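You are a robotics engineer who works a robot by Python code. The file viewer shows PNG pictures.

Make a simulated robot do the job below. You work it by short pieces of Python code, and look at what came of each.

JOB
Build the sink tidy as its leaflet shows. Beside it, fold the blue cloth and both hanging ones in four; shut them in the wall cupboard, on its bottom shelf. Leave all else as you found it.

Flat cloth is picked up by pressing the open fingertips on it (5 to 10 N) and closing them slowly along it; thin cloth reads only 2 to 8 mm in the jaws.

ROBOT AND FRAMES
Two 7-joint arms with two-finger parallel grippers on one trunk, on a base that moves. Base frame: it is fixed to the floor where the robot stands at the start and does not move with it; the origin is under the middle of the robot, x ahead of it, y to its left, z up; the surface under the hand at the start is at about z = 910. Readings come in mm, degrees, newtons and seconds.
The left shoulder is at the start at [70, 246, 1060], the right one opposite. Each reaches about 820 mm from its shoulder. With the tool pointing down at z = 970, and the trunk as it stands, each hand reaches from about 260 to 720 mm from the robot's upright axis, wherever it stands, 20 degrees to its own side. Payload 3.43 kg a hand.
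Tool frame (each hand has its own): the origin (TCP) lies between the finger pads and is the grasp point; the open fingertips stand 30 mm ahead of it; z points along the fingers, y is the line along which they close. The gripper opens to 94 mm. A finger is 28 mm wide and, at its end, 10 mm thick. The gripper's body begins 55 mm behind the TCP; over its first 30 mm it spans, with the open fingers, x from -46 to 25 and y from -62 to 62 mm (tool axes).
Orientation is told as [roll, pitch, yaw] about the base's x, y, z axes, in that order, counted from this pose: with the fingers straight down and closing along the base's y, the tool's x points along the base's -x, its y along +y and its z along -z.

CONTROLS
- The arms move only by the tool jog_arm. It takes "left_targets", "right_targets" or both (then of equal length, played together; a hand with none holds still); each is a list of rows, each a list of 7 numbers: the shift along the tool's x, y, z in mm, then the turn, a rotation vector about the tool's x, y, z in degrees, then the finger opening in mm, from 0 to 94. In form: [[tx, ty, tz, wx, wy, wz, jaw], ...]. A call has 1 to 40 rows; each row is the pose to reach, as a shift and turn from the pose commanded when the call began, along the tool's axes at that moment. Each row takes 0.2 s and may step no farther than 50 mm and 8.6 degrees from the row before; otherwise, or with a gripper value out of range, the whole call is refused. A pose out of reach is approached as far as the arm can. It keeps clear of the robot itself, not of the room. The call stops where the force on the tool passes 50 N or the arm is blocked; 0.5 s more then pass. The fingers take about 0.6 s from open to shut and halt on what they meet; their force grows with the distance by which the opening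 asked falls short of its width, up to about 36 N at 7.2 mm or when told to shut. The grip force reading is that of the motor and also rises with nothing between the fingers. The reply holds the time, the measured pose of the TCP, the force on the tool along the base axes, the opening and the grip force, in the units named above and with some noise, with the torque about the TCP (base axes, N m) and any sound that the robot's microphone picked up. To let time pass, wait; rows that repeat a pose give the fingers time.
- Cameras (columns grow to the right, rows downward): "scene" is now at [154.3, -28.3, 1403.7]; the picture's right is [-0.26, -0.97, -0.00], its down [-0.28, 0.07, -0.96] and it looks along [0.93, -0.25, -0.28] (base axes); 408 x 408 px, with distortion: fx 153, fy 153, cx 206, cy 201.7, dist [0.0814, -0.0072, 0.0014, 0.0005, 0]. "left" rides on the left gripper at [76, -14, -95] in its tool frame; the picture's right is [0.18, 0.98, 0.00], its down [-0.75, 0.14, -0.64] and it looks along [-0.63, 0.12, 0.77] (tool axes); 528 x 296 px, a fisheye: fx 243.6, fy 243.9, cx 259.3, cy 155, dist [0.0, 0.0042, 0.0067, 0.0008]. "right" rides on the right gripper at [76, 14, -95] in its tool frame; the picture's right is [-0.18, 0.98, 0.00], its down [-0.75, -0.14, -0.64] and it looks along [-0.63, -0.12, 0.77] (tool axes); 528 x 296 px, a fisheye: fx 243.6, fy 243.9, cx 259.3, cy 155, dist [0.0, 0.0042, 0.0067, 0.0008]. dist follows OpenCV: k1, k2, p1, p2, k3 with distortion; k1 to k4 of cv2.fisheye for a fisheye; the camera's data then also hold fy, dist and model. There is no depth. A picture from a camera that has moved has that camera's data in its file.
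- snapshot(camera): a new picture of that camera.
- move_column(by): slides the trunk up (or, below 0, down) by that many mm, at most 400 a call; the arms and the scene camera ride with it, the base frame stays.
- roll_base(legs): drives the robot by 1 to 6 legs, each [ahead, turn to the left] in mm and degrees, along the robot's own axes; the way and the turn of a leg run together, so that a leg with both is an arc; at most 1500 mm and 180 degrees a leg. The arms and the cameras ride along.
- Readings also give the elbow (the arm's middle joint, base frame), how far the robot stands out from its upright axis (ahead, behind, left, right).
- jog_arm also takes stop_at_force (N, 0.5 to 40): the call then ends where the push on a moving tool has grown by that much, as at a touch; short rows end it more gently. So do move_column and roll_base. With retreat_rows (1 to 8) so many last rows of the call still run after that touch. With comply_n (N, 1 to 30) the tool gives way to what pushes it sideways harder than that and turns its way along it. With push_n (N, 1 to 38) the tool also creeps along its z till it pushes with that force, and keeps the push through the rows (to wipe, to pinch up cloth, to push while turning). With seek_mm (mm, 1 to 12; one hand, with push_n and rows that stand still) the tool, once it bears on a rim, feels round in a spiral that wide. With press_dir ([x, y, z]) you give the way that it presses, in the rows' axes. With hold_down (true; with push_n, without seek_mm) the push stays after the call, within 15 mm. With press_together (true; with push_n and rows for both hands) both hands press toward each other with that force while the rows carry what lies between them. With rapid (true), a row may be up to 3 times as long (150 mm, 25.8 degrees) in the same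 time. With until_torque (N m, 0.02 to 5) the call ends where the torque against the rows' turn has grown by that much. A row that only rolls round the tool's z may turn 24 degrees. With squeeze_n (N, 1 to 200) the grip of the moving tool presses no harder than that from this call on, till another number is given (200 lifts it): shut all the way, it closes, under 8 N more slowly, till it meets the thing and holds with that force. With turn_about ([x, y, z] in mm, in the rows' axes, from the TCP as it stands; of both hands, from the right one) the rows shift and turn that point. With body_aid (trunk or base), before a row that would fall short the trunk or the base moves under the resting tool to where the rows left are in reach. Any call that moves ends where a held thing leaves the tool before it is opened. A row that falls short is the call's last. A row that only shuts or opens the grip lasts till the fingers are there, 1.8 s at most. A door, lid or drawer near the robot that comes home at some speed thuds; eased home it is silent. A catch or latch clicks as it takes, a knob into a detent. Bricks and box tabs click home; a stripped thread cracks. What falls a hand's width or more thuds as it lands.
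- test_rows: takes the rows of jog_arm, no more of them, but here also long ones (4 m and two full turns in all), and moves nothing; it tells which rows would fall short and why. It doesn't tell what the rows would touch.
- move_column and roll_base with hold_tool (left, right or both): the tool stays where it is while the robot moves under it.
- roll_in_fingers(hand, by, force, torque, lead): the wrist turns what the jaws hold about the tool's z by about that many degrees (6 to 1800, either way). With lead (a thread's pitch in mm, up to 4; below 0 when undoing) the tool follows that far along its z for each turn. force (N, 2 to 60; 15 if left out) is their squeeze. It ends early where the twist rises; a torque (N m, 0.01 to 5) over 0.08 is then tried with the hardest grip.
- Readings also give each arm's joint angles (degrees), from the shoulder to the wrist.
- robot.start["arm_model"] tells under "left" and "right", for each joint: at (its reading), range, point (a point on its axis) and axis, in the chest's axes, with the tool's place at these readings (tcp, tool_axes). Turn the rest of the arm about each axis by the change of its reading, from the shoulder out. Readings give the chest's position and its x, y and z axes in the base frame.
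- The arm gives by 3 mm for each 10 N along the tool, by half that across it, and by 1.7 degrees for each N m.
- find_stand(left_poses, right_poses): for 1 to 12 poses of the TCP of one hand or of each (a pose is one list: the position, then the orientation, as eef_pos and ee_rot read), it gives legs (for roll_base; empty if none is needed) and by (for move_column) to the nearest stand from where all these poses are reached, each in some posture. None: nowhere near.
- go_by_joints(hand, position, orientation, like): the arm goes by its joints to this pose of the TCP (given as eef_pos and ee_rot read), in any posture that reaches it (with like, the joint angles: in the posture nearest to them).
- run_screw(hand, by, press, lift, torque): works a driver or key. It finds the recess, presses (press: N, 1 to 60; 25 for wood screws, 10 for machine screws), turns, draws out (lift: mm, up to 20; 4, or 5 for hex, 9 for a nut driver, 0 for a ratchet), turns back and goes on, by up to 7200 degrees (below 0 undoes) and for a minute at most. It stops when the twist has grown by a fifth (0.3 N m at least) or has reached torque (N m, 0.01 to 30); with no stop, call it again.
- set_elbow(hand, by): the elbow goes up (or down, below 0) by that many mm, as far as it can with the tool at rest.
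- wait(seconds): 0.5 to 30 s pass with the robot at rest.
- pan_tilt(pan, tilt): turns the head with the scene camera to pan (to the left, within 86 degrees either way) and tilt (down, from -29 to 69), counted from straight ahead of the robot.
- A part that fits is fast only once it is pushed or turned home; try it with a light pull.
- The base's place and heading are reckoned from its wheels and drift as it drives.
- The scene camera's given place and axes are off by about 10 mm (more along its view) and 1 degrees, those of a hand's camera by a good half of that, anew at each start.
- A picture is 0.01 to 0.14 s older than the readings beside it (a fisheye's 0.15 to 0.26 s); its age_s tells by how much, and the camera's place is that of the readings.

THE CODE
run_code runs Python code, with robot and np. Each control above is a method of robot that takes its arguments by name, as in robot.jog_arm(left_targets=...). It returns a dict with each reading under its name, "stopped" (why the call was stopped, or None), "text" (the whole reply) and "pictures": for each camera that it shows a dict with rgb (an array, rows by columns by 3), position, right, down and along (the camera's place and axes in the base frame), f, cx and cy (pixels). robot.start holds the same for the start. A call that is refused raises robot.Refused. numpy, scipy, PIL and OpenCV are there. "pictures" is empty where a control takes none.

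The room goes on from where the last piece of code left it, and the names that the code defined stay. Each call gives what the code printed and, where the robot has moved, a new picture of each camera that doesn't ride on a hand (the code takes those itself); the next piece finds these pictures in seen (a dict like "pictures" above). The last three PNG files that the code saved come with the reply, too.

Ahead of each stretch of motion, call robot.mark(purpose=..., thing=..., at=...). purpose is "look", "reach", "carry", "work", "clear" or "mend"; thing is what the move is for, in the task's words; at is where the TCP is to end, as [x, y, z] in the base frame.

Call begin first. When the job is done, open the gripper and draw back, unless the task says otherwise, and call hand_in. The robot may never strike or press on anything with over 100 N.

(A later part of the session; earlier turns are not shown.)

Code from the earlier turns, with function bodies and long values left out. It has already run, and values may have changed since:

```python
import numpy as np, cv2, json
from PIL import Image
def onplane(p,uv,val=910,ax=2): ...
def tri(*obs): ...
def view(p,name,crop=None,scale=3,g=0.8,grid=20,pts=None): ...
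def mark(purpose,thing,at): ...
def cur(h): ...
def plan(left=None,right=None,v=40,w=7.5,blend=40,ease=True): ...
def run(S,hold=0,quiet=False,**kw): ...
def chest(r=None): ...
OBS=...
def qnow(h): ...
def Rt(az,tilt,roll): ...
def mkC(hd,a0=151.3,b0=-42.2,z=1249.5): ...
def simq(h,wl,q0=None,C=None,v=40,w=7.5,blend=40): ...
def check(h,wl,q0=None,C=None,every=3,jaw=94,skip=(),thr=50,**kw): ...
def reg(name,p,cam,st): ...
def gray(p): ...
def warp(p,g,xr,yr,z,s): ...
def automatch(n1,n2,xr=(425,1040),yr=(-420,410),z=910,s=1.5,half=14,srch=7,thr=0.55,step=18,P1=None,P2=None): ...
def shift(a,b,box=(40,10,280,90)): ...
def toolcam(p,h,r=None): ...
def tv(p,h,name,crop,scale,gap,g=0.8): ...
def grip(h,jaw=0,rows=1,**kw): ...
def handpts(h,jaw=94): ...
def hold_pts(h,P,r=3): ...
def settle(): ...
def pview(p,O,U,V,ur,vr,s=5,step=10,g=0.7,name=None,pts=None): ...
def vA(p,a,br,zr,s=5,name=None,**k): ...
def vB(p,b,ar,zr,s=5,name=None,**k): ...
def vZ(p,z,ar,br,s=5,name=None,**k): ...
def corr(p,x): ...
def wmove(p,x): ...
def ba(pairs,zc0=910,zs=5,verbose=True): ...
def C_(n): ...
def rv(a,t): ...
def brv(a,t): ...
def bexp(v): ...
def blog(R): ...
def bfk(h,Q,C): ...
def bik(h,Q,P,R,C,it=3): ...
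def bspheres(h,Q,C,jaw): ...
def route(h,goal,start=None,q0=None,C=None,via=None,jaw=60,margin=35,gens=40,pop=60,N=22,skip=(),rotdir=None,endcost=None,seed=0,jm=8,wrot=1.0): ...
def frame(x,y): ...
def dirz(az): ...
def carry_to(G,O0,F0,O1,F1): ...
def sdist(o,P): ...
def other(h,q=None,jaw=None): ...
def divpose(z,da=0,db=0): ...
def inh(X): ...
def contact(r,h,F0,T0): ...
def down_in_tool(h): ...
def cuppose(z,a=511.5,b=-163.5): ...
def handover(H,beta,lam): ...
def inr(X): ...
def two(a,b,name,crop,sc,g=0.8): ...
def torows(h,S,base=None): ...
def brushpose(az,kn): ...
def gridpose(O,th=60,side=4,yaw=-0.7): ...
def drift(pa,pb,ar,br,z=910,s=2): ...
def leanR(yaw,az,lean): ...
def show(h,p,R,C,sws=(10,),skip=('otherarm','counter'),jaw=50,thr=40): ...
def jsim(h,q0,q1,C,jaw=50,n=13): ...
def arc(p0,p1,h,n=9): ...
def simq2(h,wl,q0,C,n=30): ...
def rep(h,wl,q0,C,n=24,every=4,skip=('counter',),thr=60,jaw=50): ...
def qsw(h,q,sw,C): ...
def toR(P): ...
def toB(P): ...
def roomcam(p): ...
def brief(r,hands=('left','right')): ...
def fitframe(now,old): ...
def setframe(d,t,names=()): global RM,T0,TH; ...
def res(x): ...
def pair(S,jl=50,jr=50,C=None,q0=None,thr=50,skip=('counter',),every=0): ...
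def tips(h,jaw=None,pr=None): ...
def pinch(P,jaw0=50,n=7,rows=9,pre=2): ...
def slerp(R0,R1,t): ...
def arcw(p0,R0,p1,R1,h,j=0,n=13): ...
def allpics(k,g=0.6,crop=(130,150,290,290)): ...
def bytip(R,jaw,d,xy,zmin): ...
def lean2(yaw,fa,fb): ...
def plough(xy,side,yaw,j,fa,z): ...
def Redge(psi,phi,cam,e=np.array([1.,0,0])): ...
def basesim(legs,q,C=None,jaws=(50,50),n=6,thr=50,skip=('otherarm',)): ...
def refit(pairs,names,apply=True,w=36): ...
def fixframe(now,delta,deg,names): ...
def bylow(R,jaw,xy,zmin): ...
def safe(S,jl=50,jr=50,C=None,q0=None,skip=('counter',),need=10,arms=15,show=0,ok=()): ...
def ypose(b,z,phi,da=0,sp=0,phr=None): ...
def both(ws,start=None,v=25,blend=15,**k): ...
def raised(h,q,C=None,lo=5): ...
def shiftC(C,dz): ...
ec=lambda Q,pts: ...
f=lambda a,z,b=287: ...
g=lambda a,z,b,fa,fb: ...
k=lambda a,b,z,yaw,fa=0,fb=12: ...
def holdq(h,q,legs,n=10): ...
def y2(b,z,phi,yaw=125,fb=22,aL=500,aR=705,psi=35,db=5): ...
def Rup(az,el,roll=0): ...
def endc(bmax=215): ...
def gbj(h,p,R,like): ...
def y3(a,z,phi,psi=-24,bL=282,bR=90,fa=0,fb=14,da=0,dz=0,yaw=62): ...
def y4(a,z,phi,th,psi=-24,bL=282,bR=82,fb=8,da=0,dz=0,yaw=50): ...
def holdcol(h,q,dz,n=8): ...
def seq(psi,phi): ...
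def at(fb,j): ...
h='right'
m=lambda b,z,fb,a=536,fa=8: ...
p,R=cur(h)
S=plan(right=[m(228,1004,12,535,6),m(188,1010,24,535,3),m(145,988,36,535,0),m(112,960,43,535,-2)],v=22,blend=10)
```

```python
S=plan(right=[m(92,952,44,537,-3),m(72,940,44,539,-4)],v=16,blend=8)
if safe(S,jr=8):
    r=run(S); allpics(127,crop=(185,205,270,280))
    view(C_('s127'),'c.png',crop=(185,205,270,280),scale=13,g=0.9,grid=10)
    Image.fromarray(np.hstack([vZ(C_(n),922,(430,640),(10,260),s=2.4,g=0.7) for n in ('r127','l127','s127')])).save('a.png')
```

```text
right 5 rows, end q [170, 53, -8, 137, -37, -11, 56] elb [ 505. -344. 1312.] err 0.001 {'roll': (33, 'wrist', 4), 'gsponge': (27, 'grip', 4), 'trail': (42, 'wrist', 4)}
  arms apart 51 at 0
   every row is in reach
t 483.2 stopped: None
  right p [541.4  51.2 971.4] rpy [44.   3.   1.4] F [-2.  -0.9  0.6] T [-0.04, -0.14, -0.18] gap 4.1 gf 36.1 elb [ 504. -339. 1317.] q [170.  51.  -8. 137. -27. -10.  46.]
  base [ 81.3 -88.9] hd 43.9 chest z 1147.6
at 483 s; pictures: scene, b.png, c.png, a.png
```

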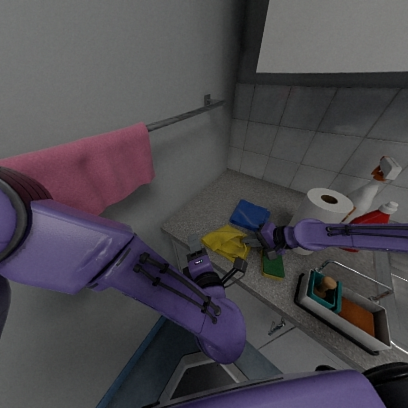

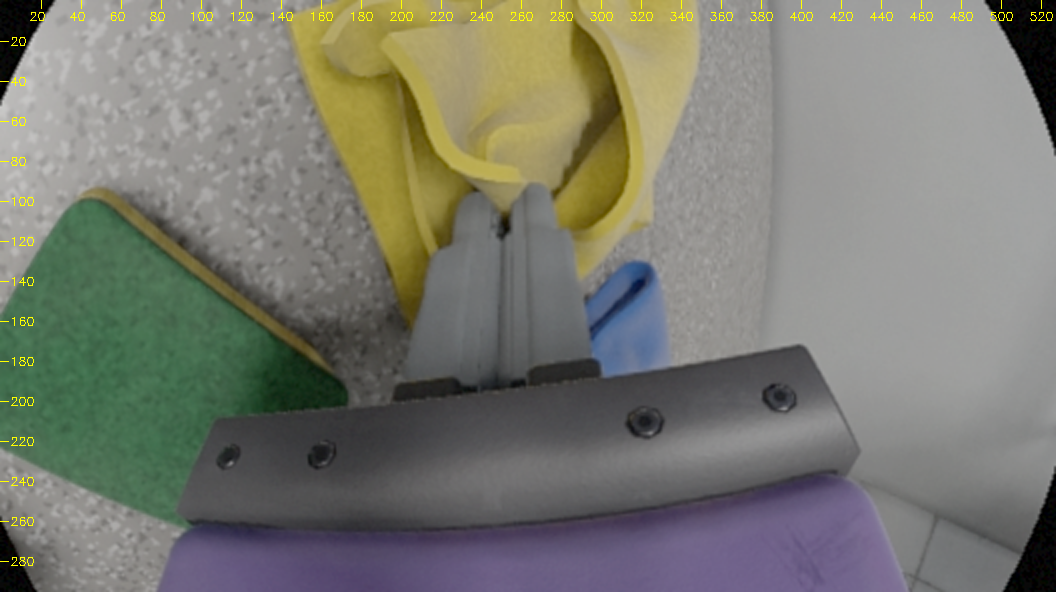

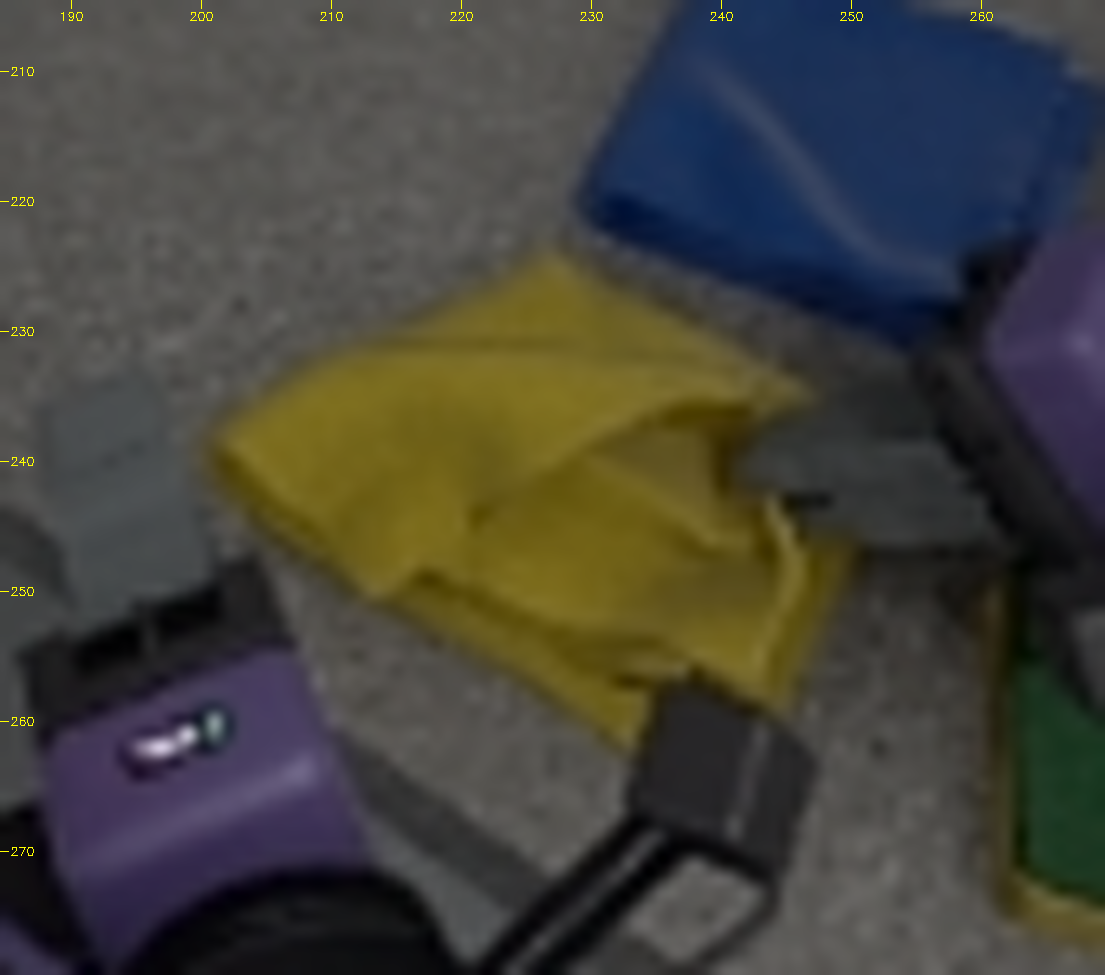

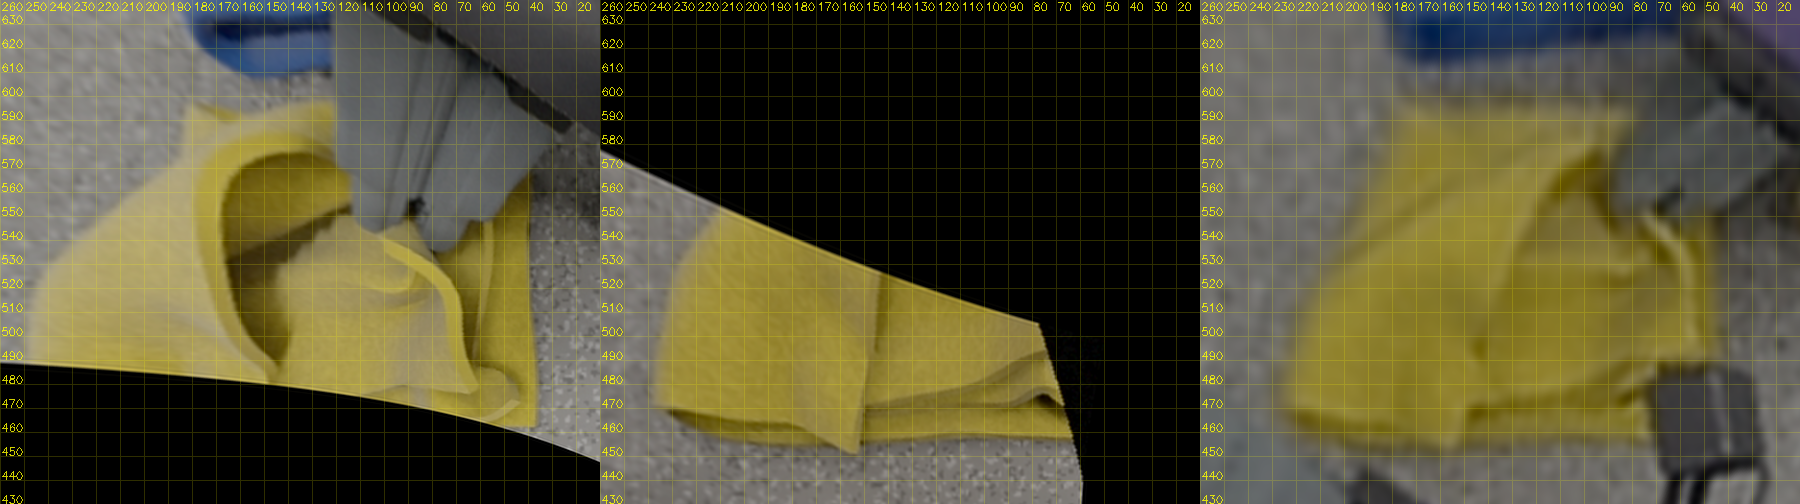

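```python
p,R=cur('right')
Rn=lean2(0,-3,44)
S={'right':[(p,R,18),(p-R[:,2]*6,R,22),(p-R[:,2]*16+[0,0,2],R,24),(p-R[:,2]*22+[-6,6,14],Rn,28),(p-R[:,2]*22+[-14,16,22],Rn,30)]}
if safe(S,jr=30):
    r=run(S); allpics(128,crop=(185,205,270,280))
    view(C_('s128'),'c.png',crop=(185,205,270,280),scale=13,g=0.9,grid=10)
    view(C_('l128'),'a.png',crop=(250,0,528,140),scale=5,g=0.9,grid=20)
```

```text
right 5 rows, end q [170, 6, -13, 140, 92, -41, -33] elb [ 385. -189. 1425.] err 0.005 {'roll': (30, 'wrist', 2), 'gsponge': (26, 'grip', 0), 'trail': (41, 'wrist', 0)}
  arms apart 51 at 4
   every row is in reach
t 491.9 stopped: None
  right p [ 528.3   51.8 1009.5] rpy [44.1  2.   0.9] F [-2.4 -0.6  0.7] T [0.01, -0.19, -0.24] gap 30.9 gf 0.0 elb [ 382. -185. 1426.] q [170.   5. -13. 140.  94. -42. -33.]
  base [ 81.3 -88.9] hd 43.9 chest z 1148.1
at 492 s; pictures: scene, b.png, c.png, a.png
```

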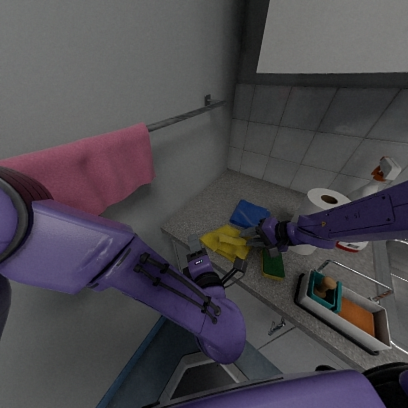

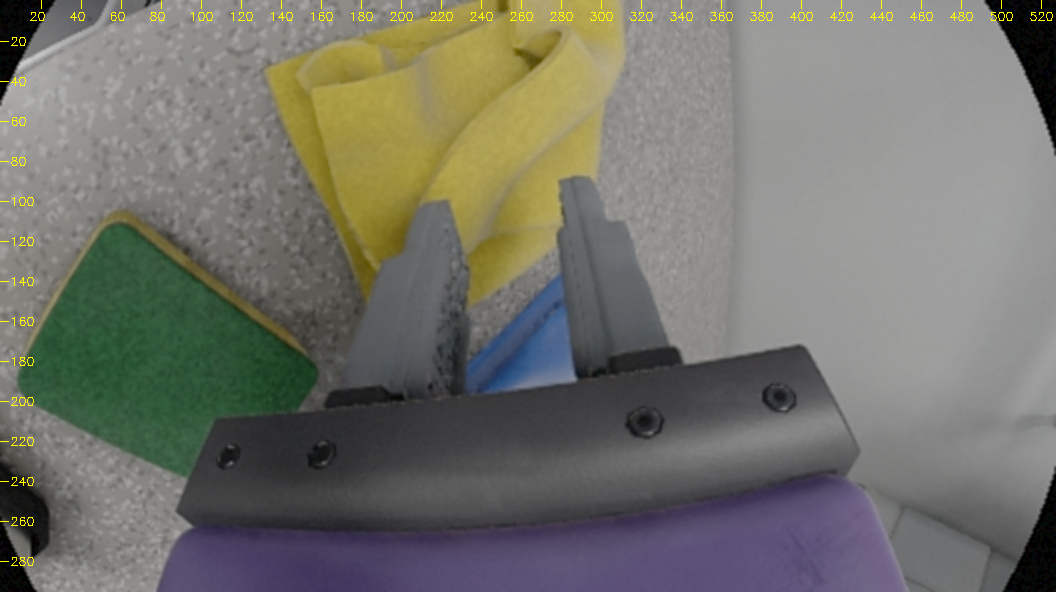

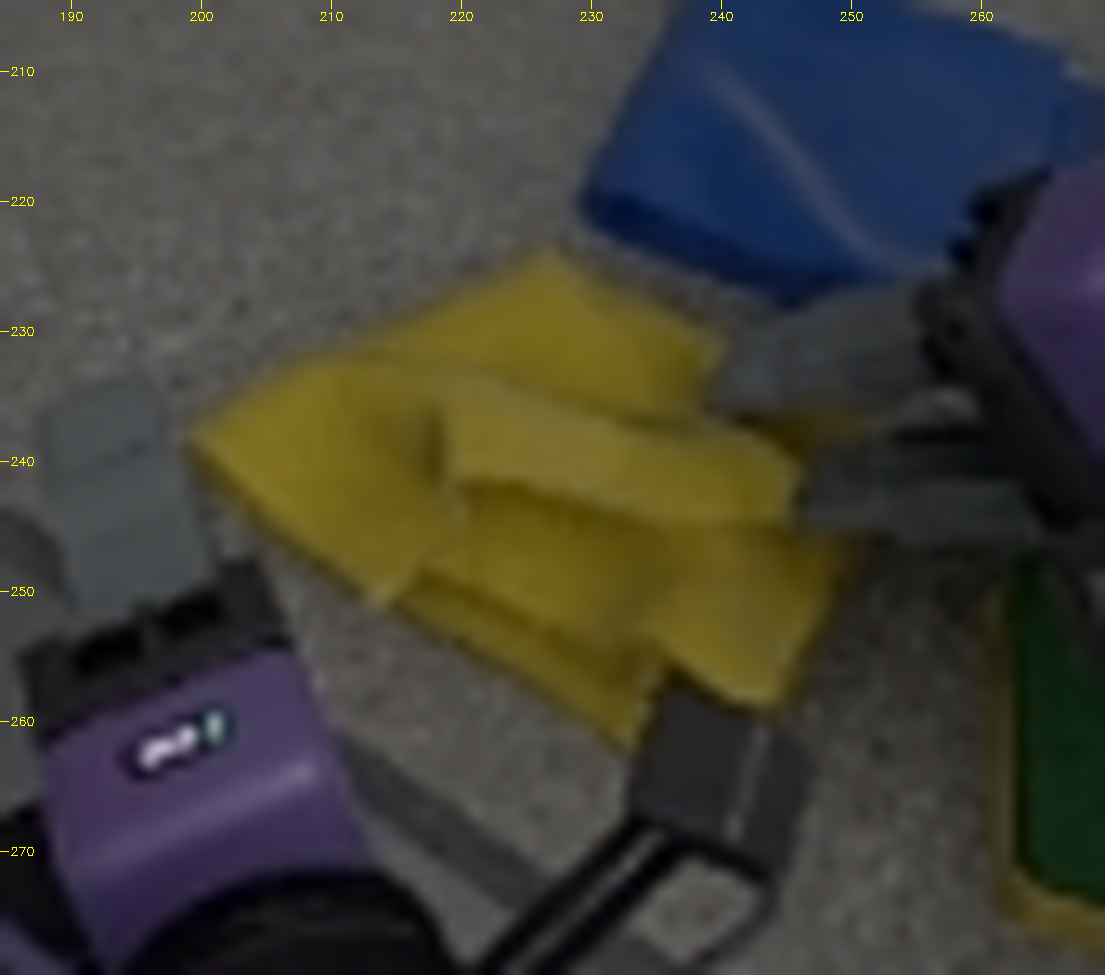

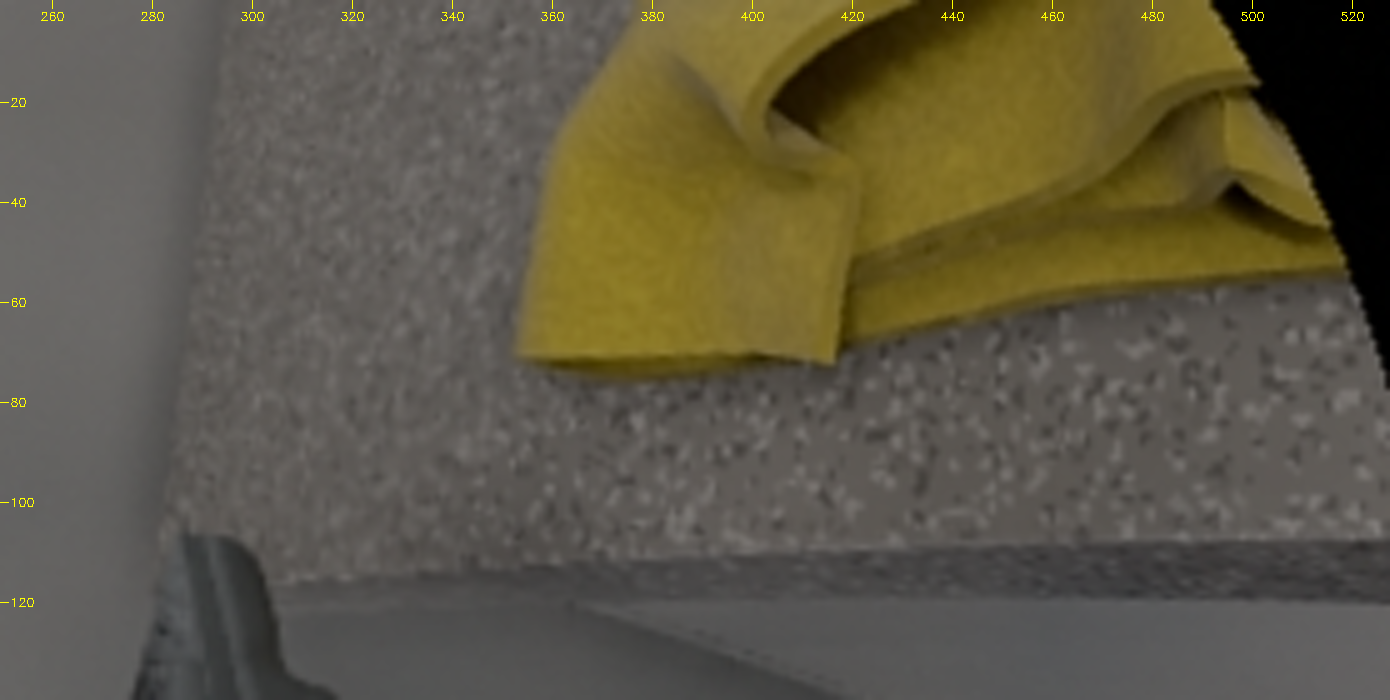

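```python
Image.fromarray(np.hstack([vZ(C_(n),926,(430,640),(10,260),s=3.6,g=0.9) for n in ('r128','s128')])).save('a.png')
view(C_('r128'),'b.png',crop=(120,0,330,170),scale=7,g=1.0,grid=10)
Rc,Sc,L=C_('r128'),C_('s128'),C_('l128'); print(Rc['position'])
print('outer corner',tri((L,(416,71)),(Sc,(214,251))))
print('S-bend',tri((L,(421,35)),(Rc,(257,22))),tri((L,(402,20)),(Rc,(281,15))))
print('inner corner',tri((L,(501,16)),(Rc,(155,44))))
```

```text
[ 460.8   -6.6 1090.5]
outer corner (array([449., 149., 932.]), [[-0.1, -0.2], [-0.0, 0.0]])
S-bend (array([485.6, 145.9, 924.1]), [[1.1, 0.7], [1.2, 0.3]]) (array([481. , 142.9, 958. ]), [[2.5, 1.5], [2.8, 0.8]])
inner corner (array([477.8,  60.5, 929.2]), [[16.1, 4.8], [17.2, -0.9]])
at 492 s; pictures: a.png, b.png
```

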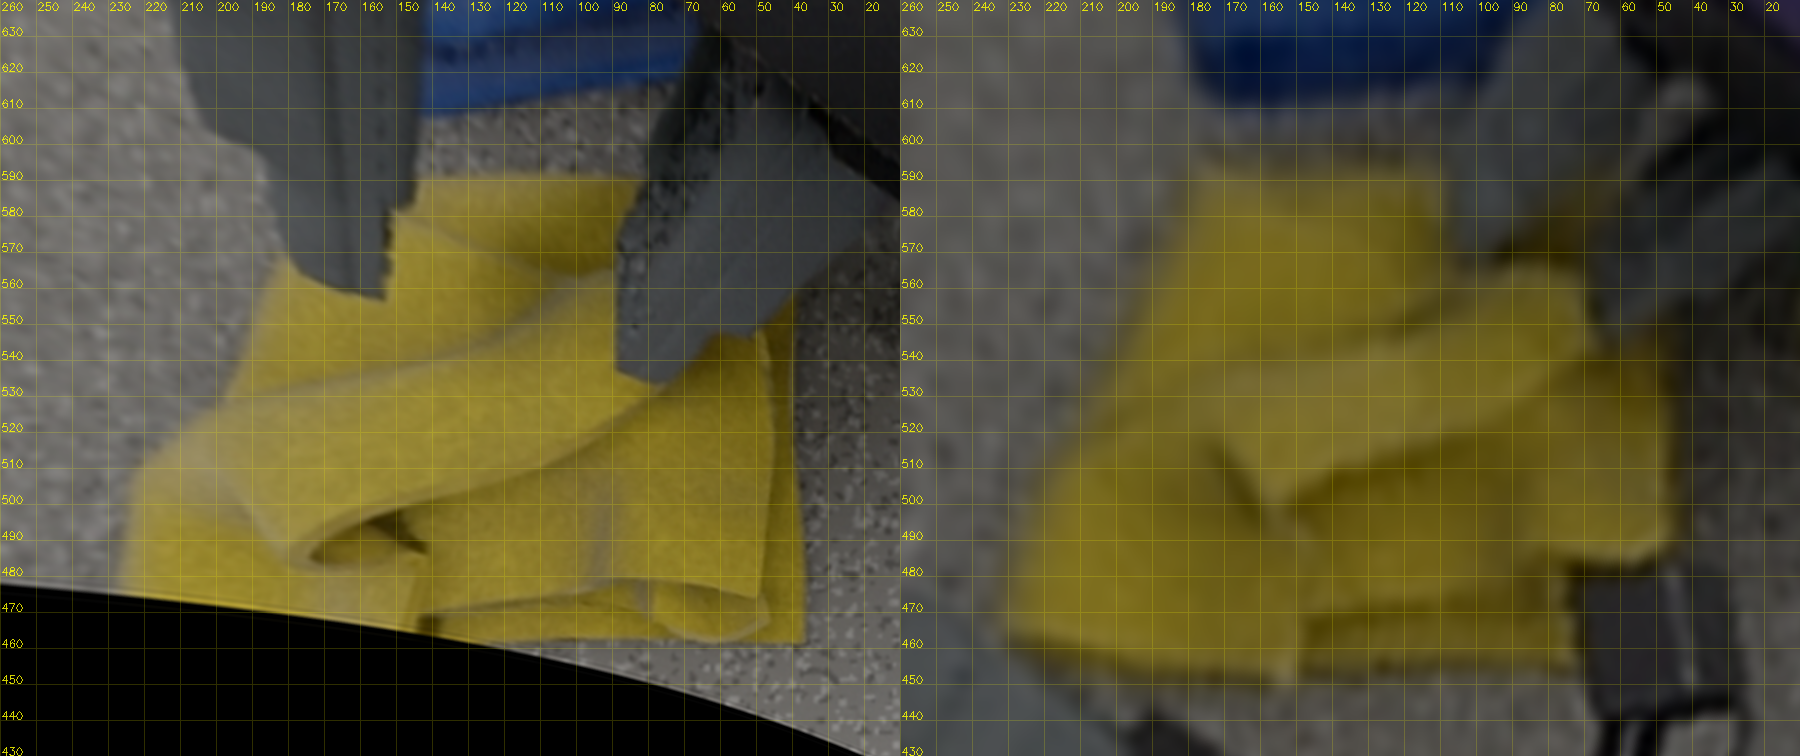

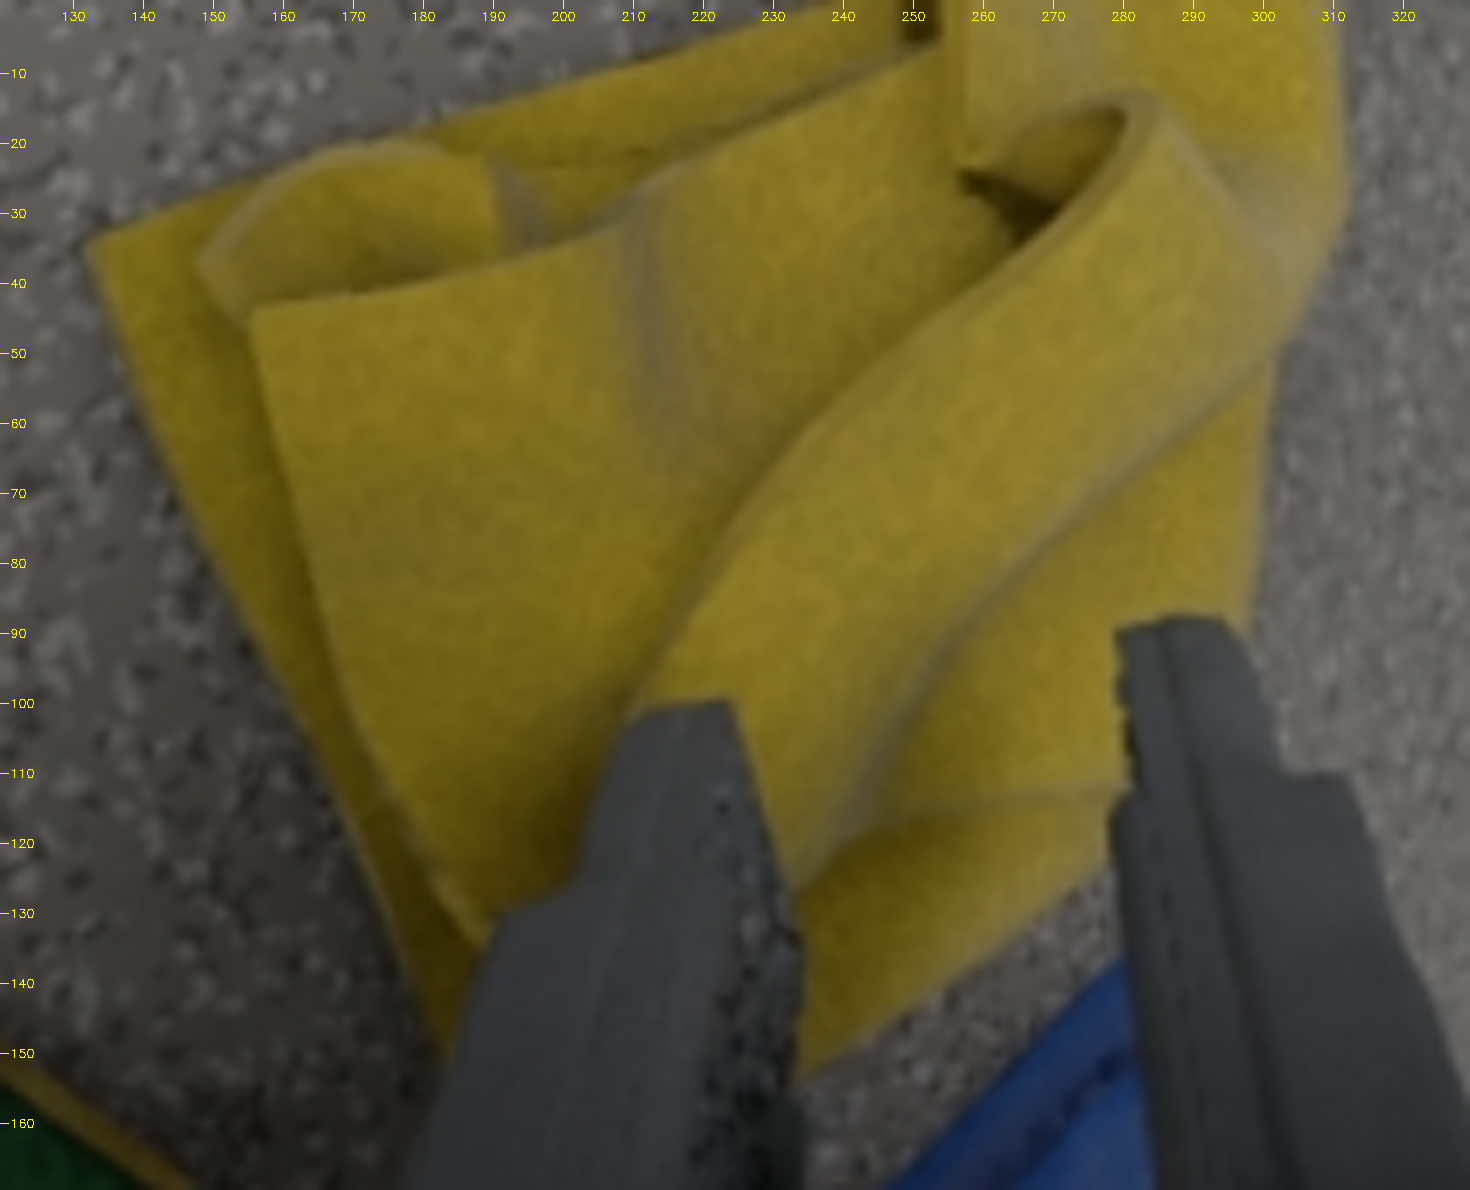

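```python
h='right'
Rp=lean2(40,4,6); pp=bylow(Rp,36,(541,111),924); show(h,pp,Rp,chest(),sws=(10,30))
other('left')
WR=route(h,(pp+[0,0,45],Rp,36),gens=25,margin=28)
OBS.pop('otherarm',None)
S=plan(right=WR,v=30)
if safe(S,jr=36,show=3):
    mark('mend','yellow cloth',pp)
    r=run(S); allpics(129,crop=(185,205,270,280))
    vZ(C_('r129'),935,(440,640),(10,240),s=4.5,g=0.9,name='a.png')
```

```text
right [539, 108, 956] wd 378
     sw 10 [152, 5, 13, 117, -10, -36, 38] | [152, 5, 13, 117, 152, 36, -161] {}
     sw 30 [147, 22, 23, 117, -38, -47, 63] | [147, 22, 23, 117, 118, 47, -141] {}
route cost 3.5
    2 [ 543.  115. 1000.] [157, 0, -6, 122, 80, -50, -12] elb [ 403. -121. 1404.]
    5 [ 546.  112. 1007.] [154, -5, -8, 112, 67, -65, -3] elb [ 396.  -94. 1394.]
    8 [ 545.  110. 1003.] [158, -18, -6, 114, 61, -58, -8] elb [ 337.  -64. 1393.]
    11 [ 539.  108. 1001.] [162, -22, 0, 116, 47, -49, 0] elb [ 304.  -60. 1394.]
right 12 rows, end q [162, -22, 0, 116, 47, -49, 0] elb [ 304.  -60. 1394.] err 0.000 {'roll': (32, 'wrist', 1)}
  arms apart 48 at 11
   every row is in reach
t 496.7 stopped: None
  right p [ 539.1  107.5 1001.7] rpy [ 2.3 -6.9 39.9] F [ 0.7 -0.7  0.5] T [0.09, 0.12, 0.0] gap 37.0 gf 0.0 elb [ 494. -197. 1365.] q [151.  27.  27. 117. -34. -57.  66.]
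  base [ 81.3 -88.9] hd 43.9 chest z 1147.9
at 497 s; pictures: scene, b.png, c.png, a.png
```

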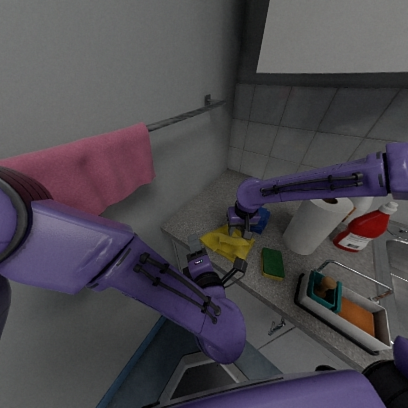

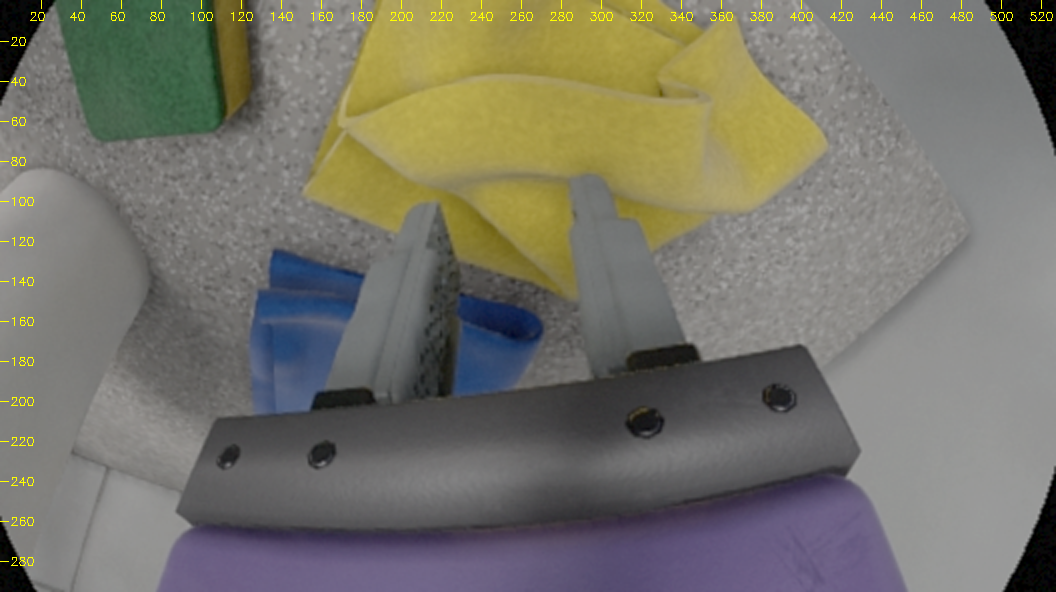

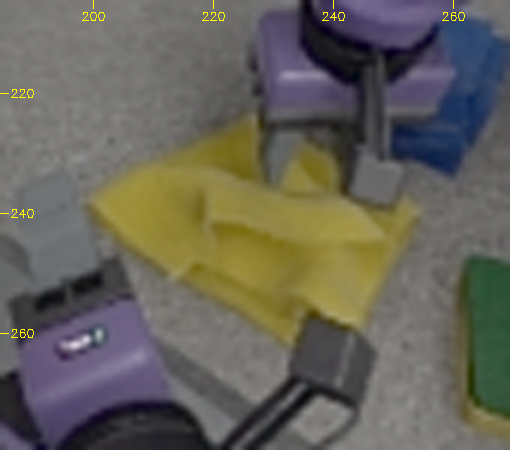

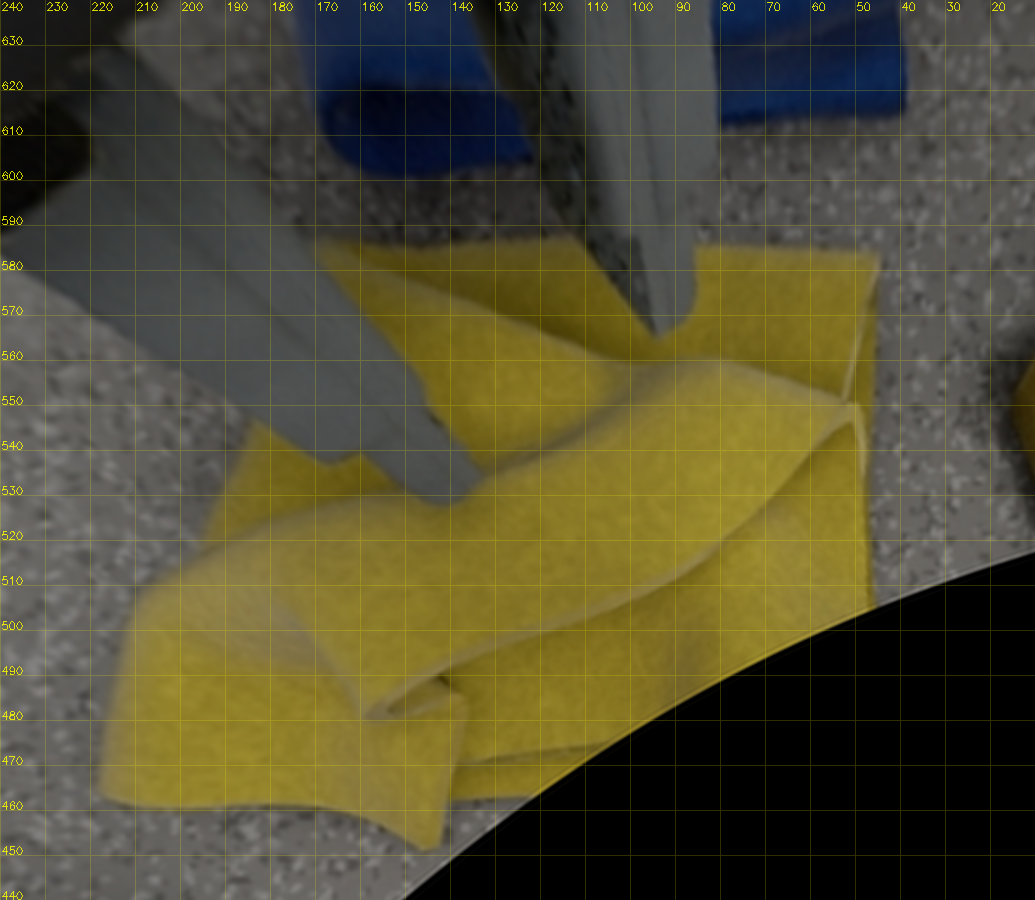

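```python
h='right'
Rp=lean2(28,4,4); pp=bylow(Rp,36,(526,106),925)
r=run(plan(right=[(pp+[0,0,25],Rp,36),(pp,Rp,36)],v=18,blend=8),quiet=True)
p,R=cur(h)
r=run({h:[(p,R,36)]*3+[(p,R,20),(p,R,0),(p,R,0)]},push_n=6,press_dir=down_in_tool(h))
allpics(130,crop=(185,205,270,280)); print(tips(h)[:,2].min())
```

```text
t 500.9 stopped: None
  right p [523.7 103.7 955.8] rpy [ 1.6 -5.5 27.8] F [ 0.5 -0.4  5.6] T [0.04, 0.05, 0.01] gap 4.3 gf 26.1 elb [ 484. -159. 1367.] q [147.  20.  24. 119. -37. -48.  78.]
  base [ 81.3 -88.9] hd 43.9 chest z 1148.5
924.329985283524
at 501 s; pictures: scene, a.png, b.png, c.png
```

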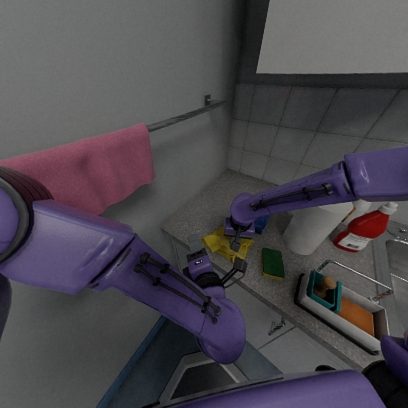

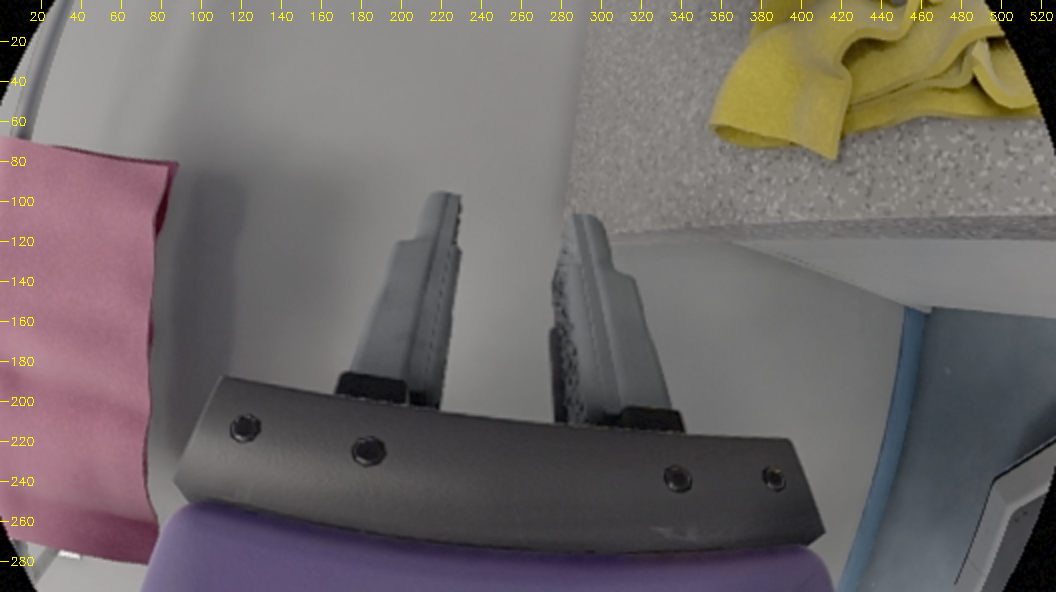

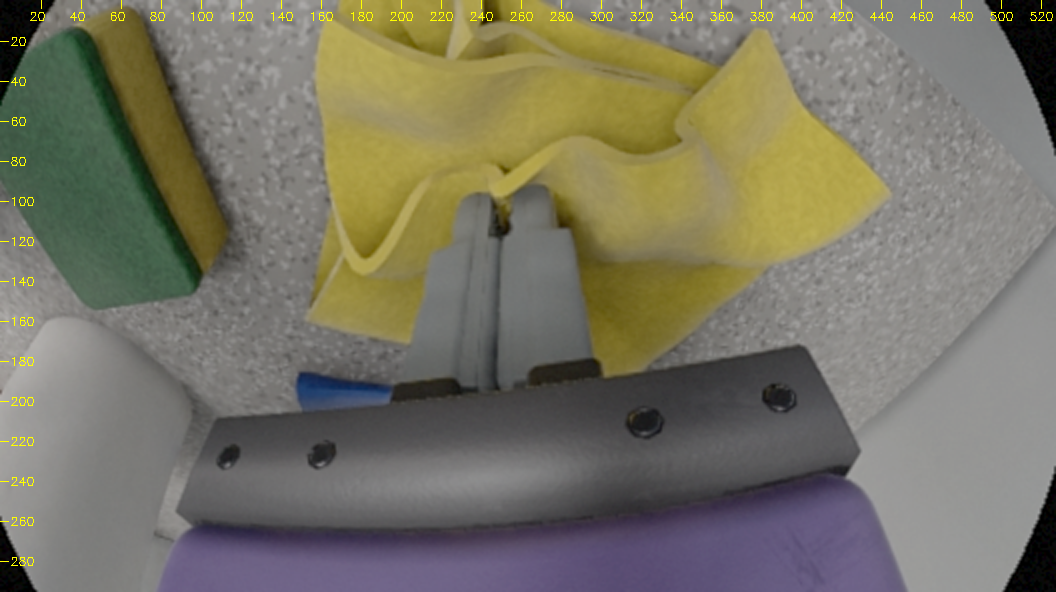

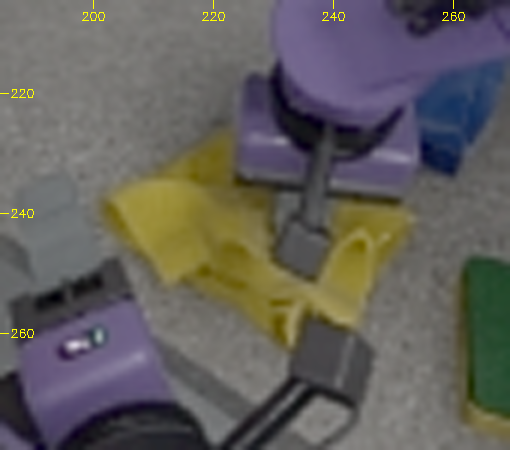

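```python
S=plan(right=[k(530,102,945,33,4,4),k(545,88,970,50,2,6),k(570,76,968,70,0,8),k(588,72,945,85,-4,8),k(591,72,936,88,-6,8)],v=16,blend=8)
if safe(S,jr=6,skip=('counter','blue')):
    r=run(S); allpics(131,crop=(185,205,270,280))
    view(C_('s131'),'c.png',crop=(185,205,270,280),scale=12,g=0.9,grid=10)
    view(C_('l131'),'a.png',crop=(250,0,528,140),scale=5,g=0.9,grid=20)
```

```text
right 11 rows, end q [139, 50, 32, 111, -40, -69, 11] elb [ 555. -264. 1282.] err 0.000 {'roll': (23, 'fore', 10)}
  arms apart 42 at 1
   every row is in reach
t 503.6 stopped: None
  right p [594.8  68.  967.6] rpy [ 6.4 -7.8 87.7] F [-0.8 -0.5  0.2] T [0.05, -0.07, -0.07] gap 4.3 gf 25.8 elb [ 555. -264. 1282.] q [139.  49.  32. 110. -39. -69.  11.]
  base [ 81.3 -88.9] hd 43.9 chest z 1148.3
at 504 s; pictures: scene, b.png, c.png, a.png
```

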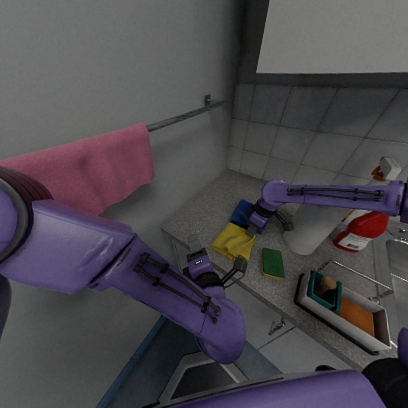

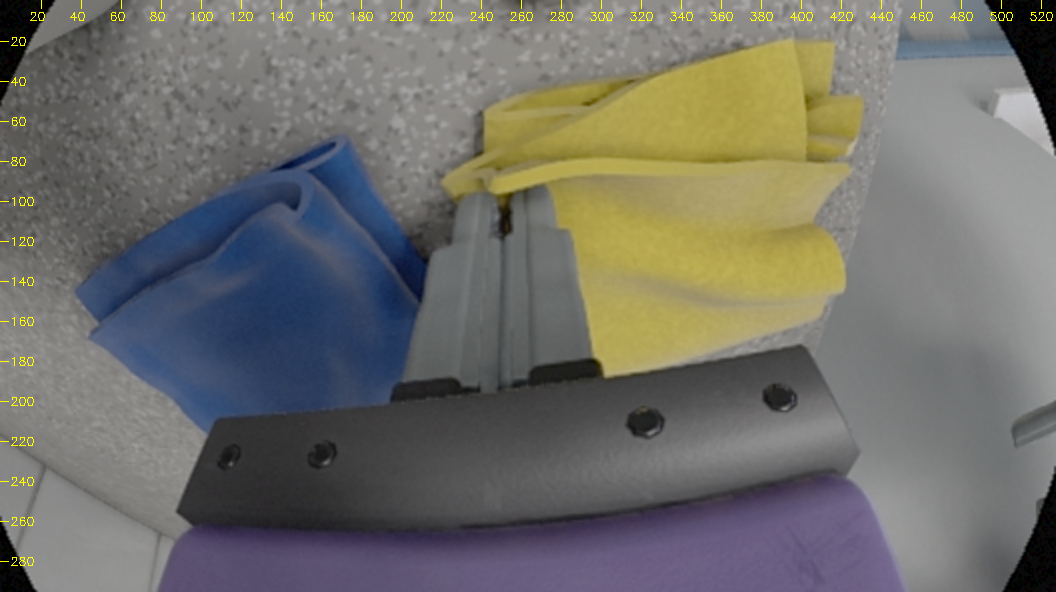

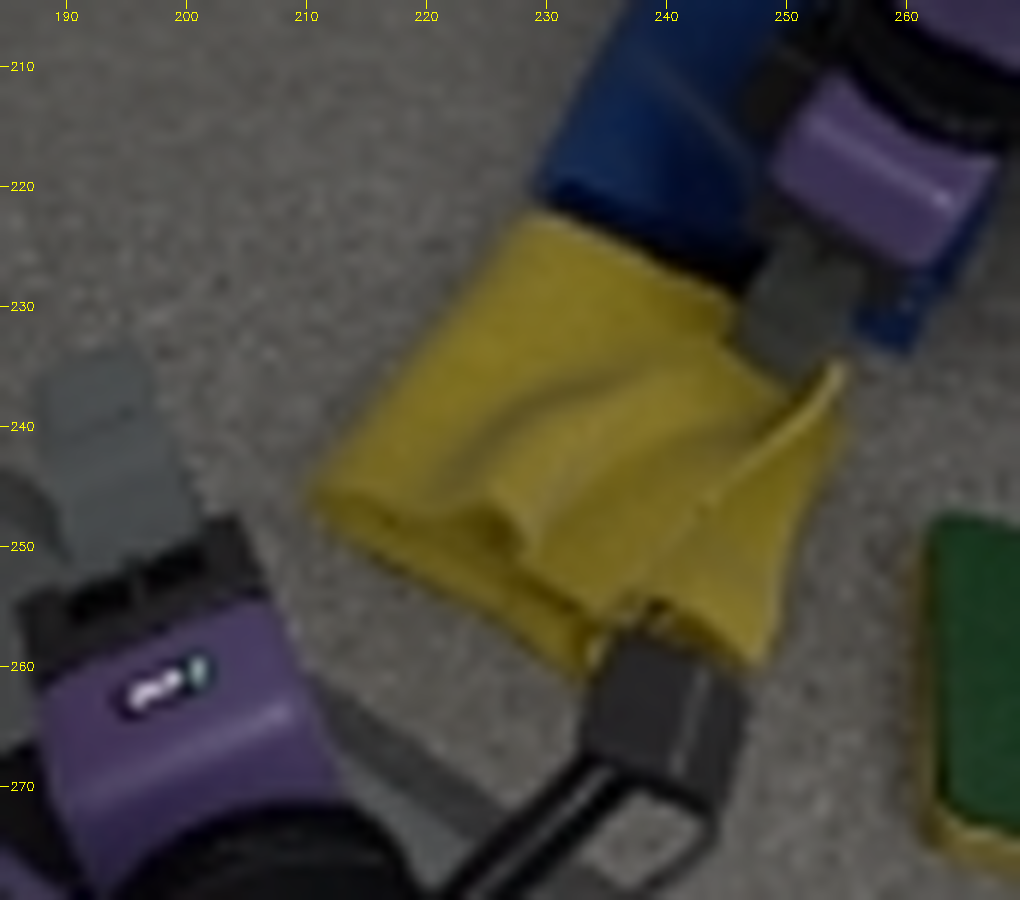

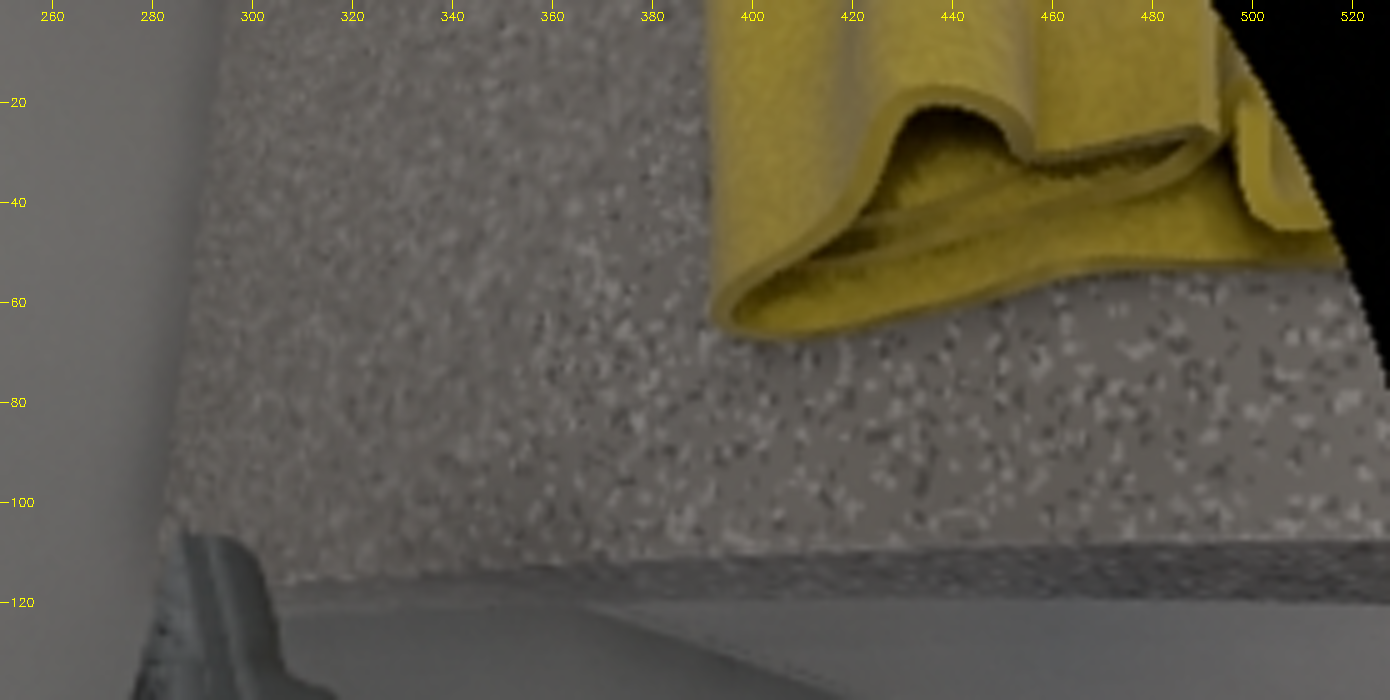

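```python
import inspect
brief() if False else None
print(cur('right'), cur('left'))
allpics(132)
```

```text
(array([594.8,  68. , 967.6]), array([[-0. , -1. , -0.1],
       [-1. ,  0. ,  0.1],
       [-0.1,  0.1, -1. ]])) (array([ 365.2,  159.7, 1059.6]), array([[ 0.8,  0. ,  0.6],
       [-0.6, -0.3,  0.8],
       [ 0.2, -1. , -0.2]]))
at 504 s; pictures: a.png, b.png, c.png
```

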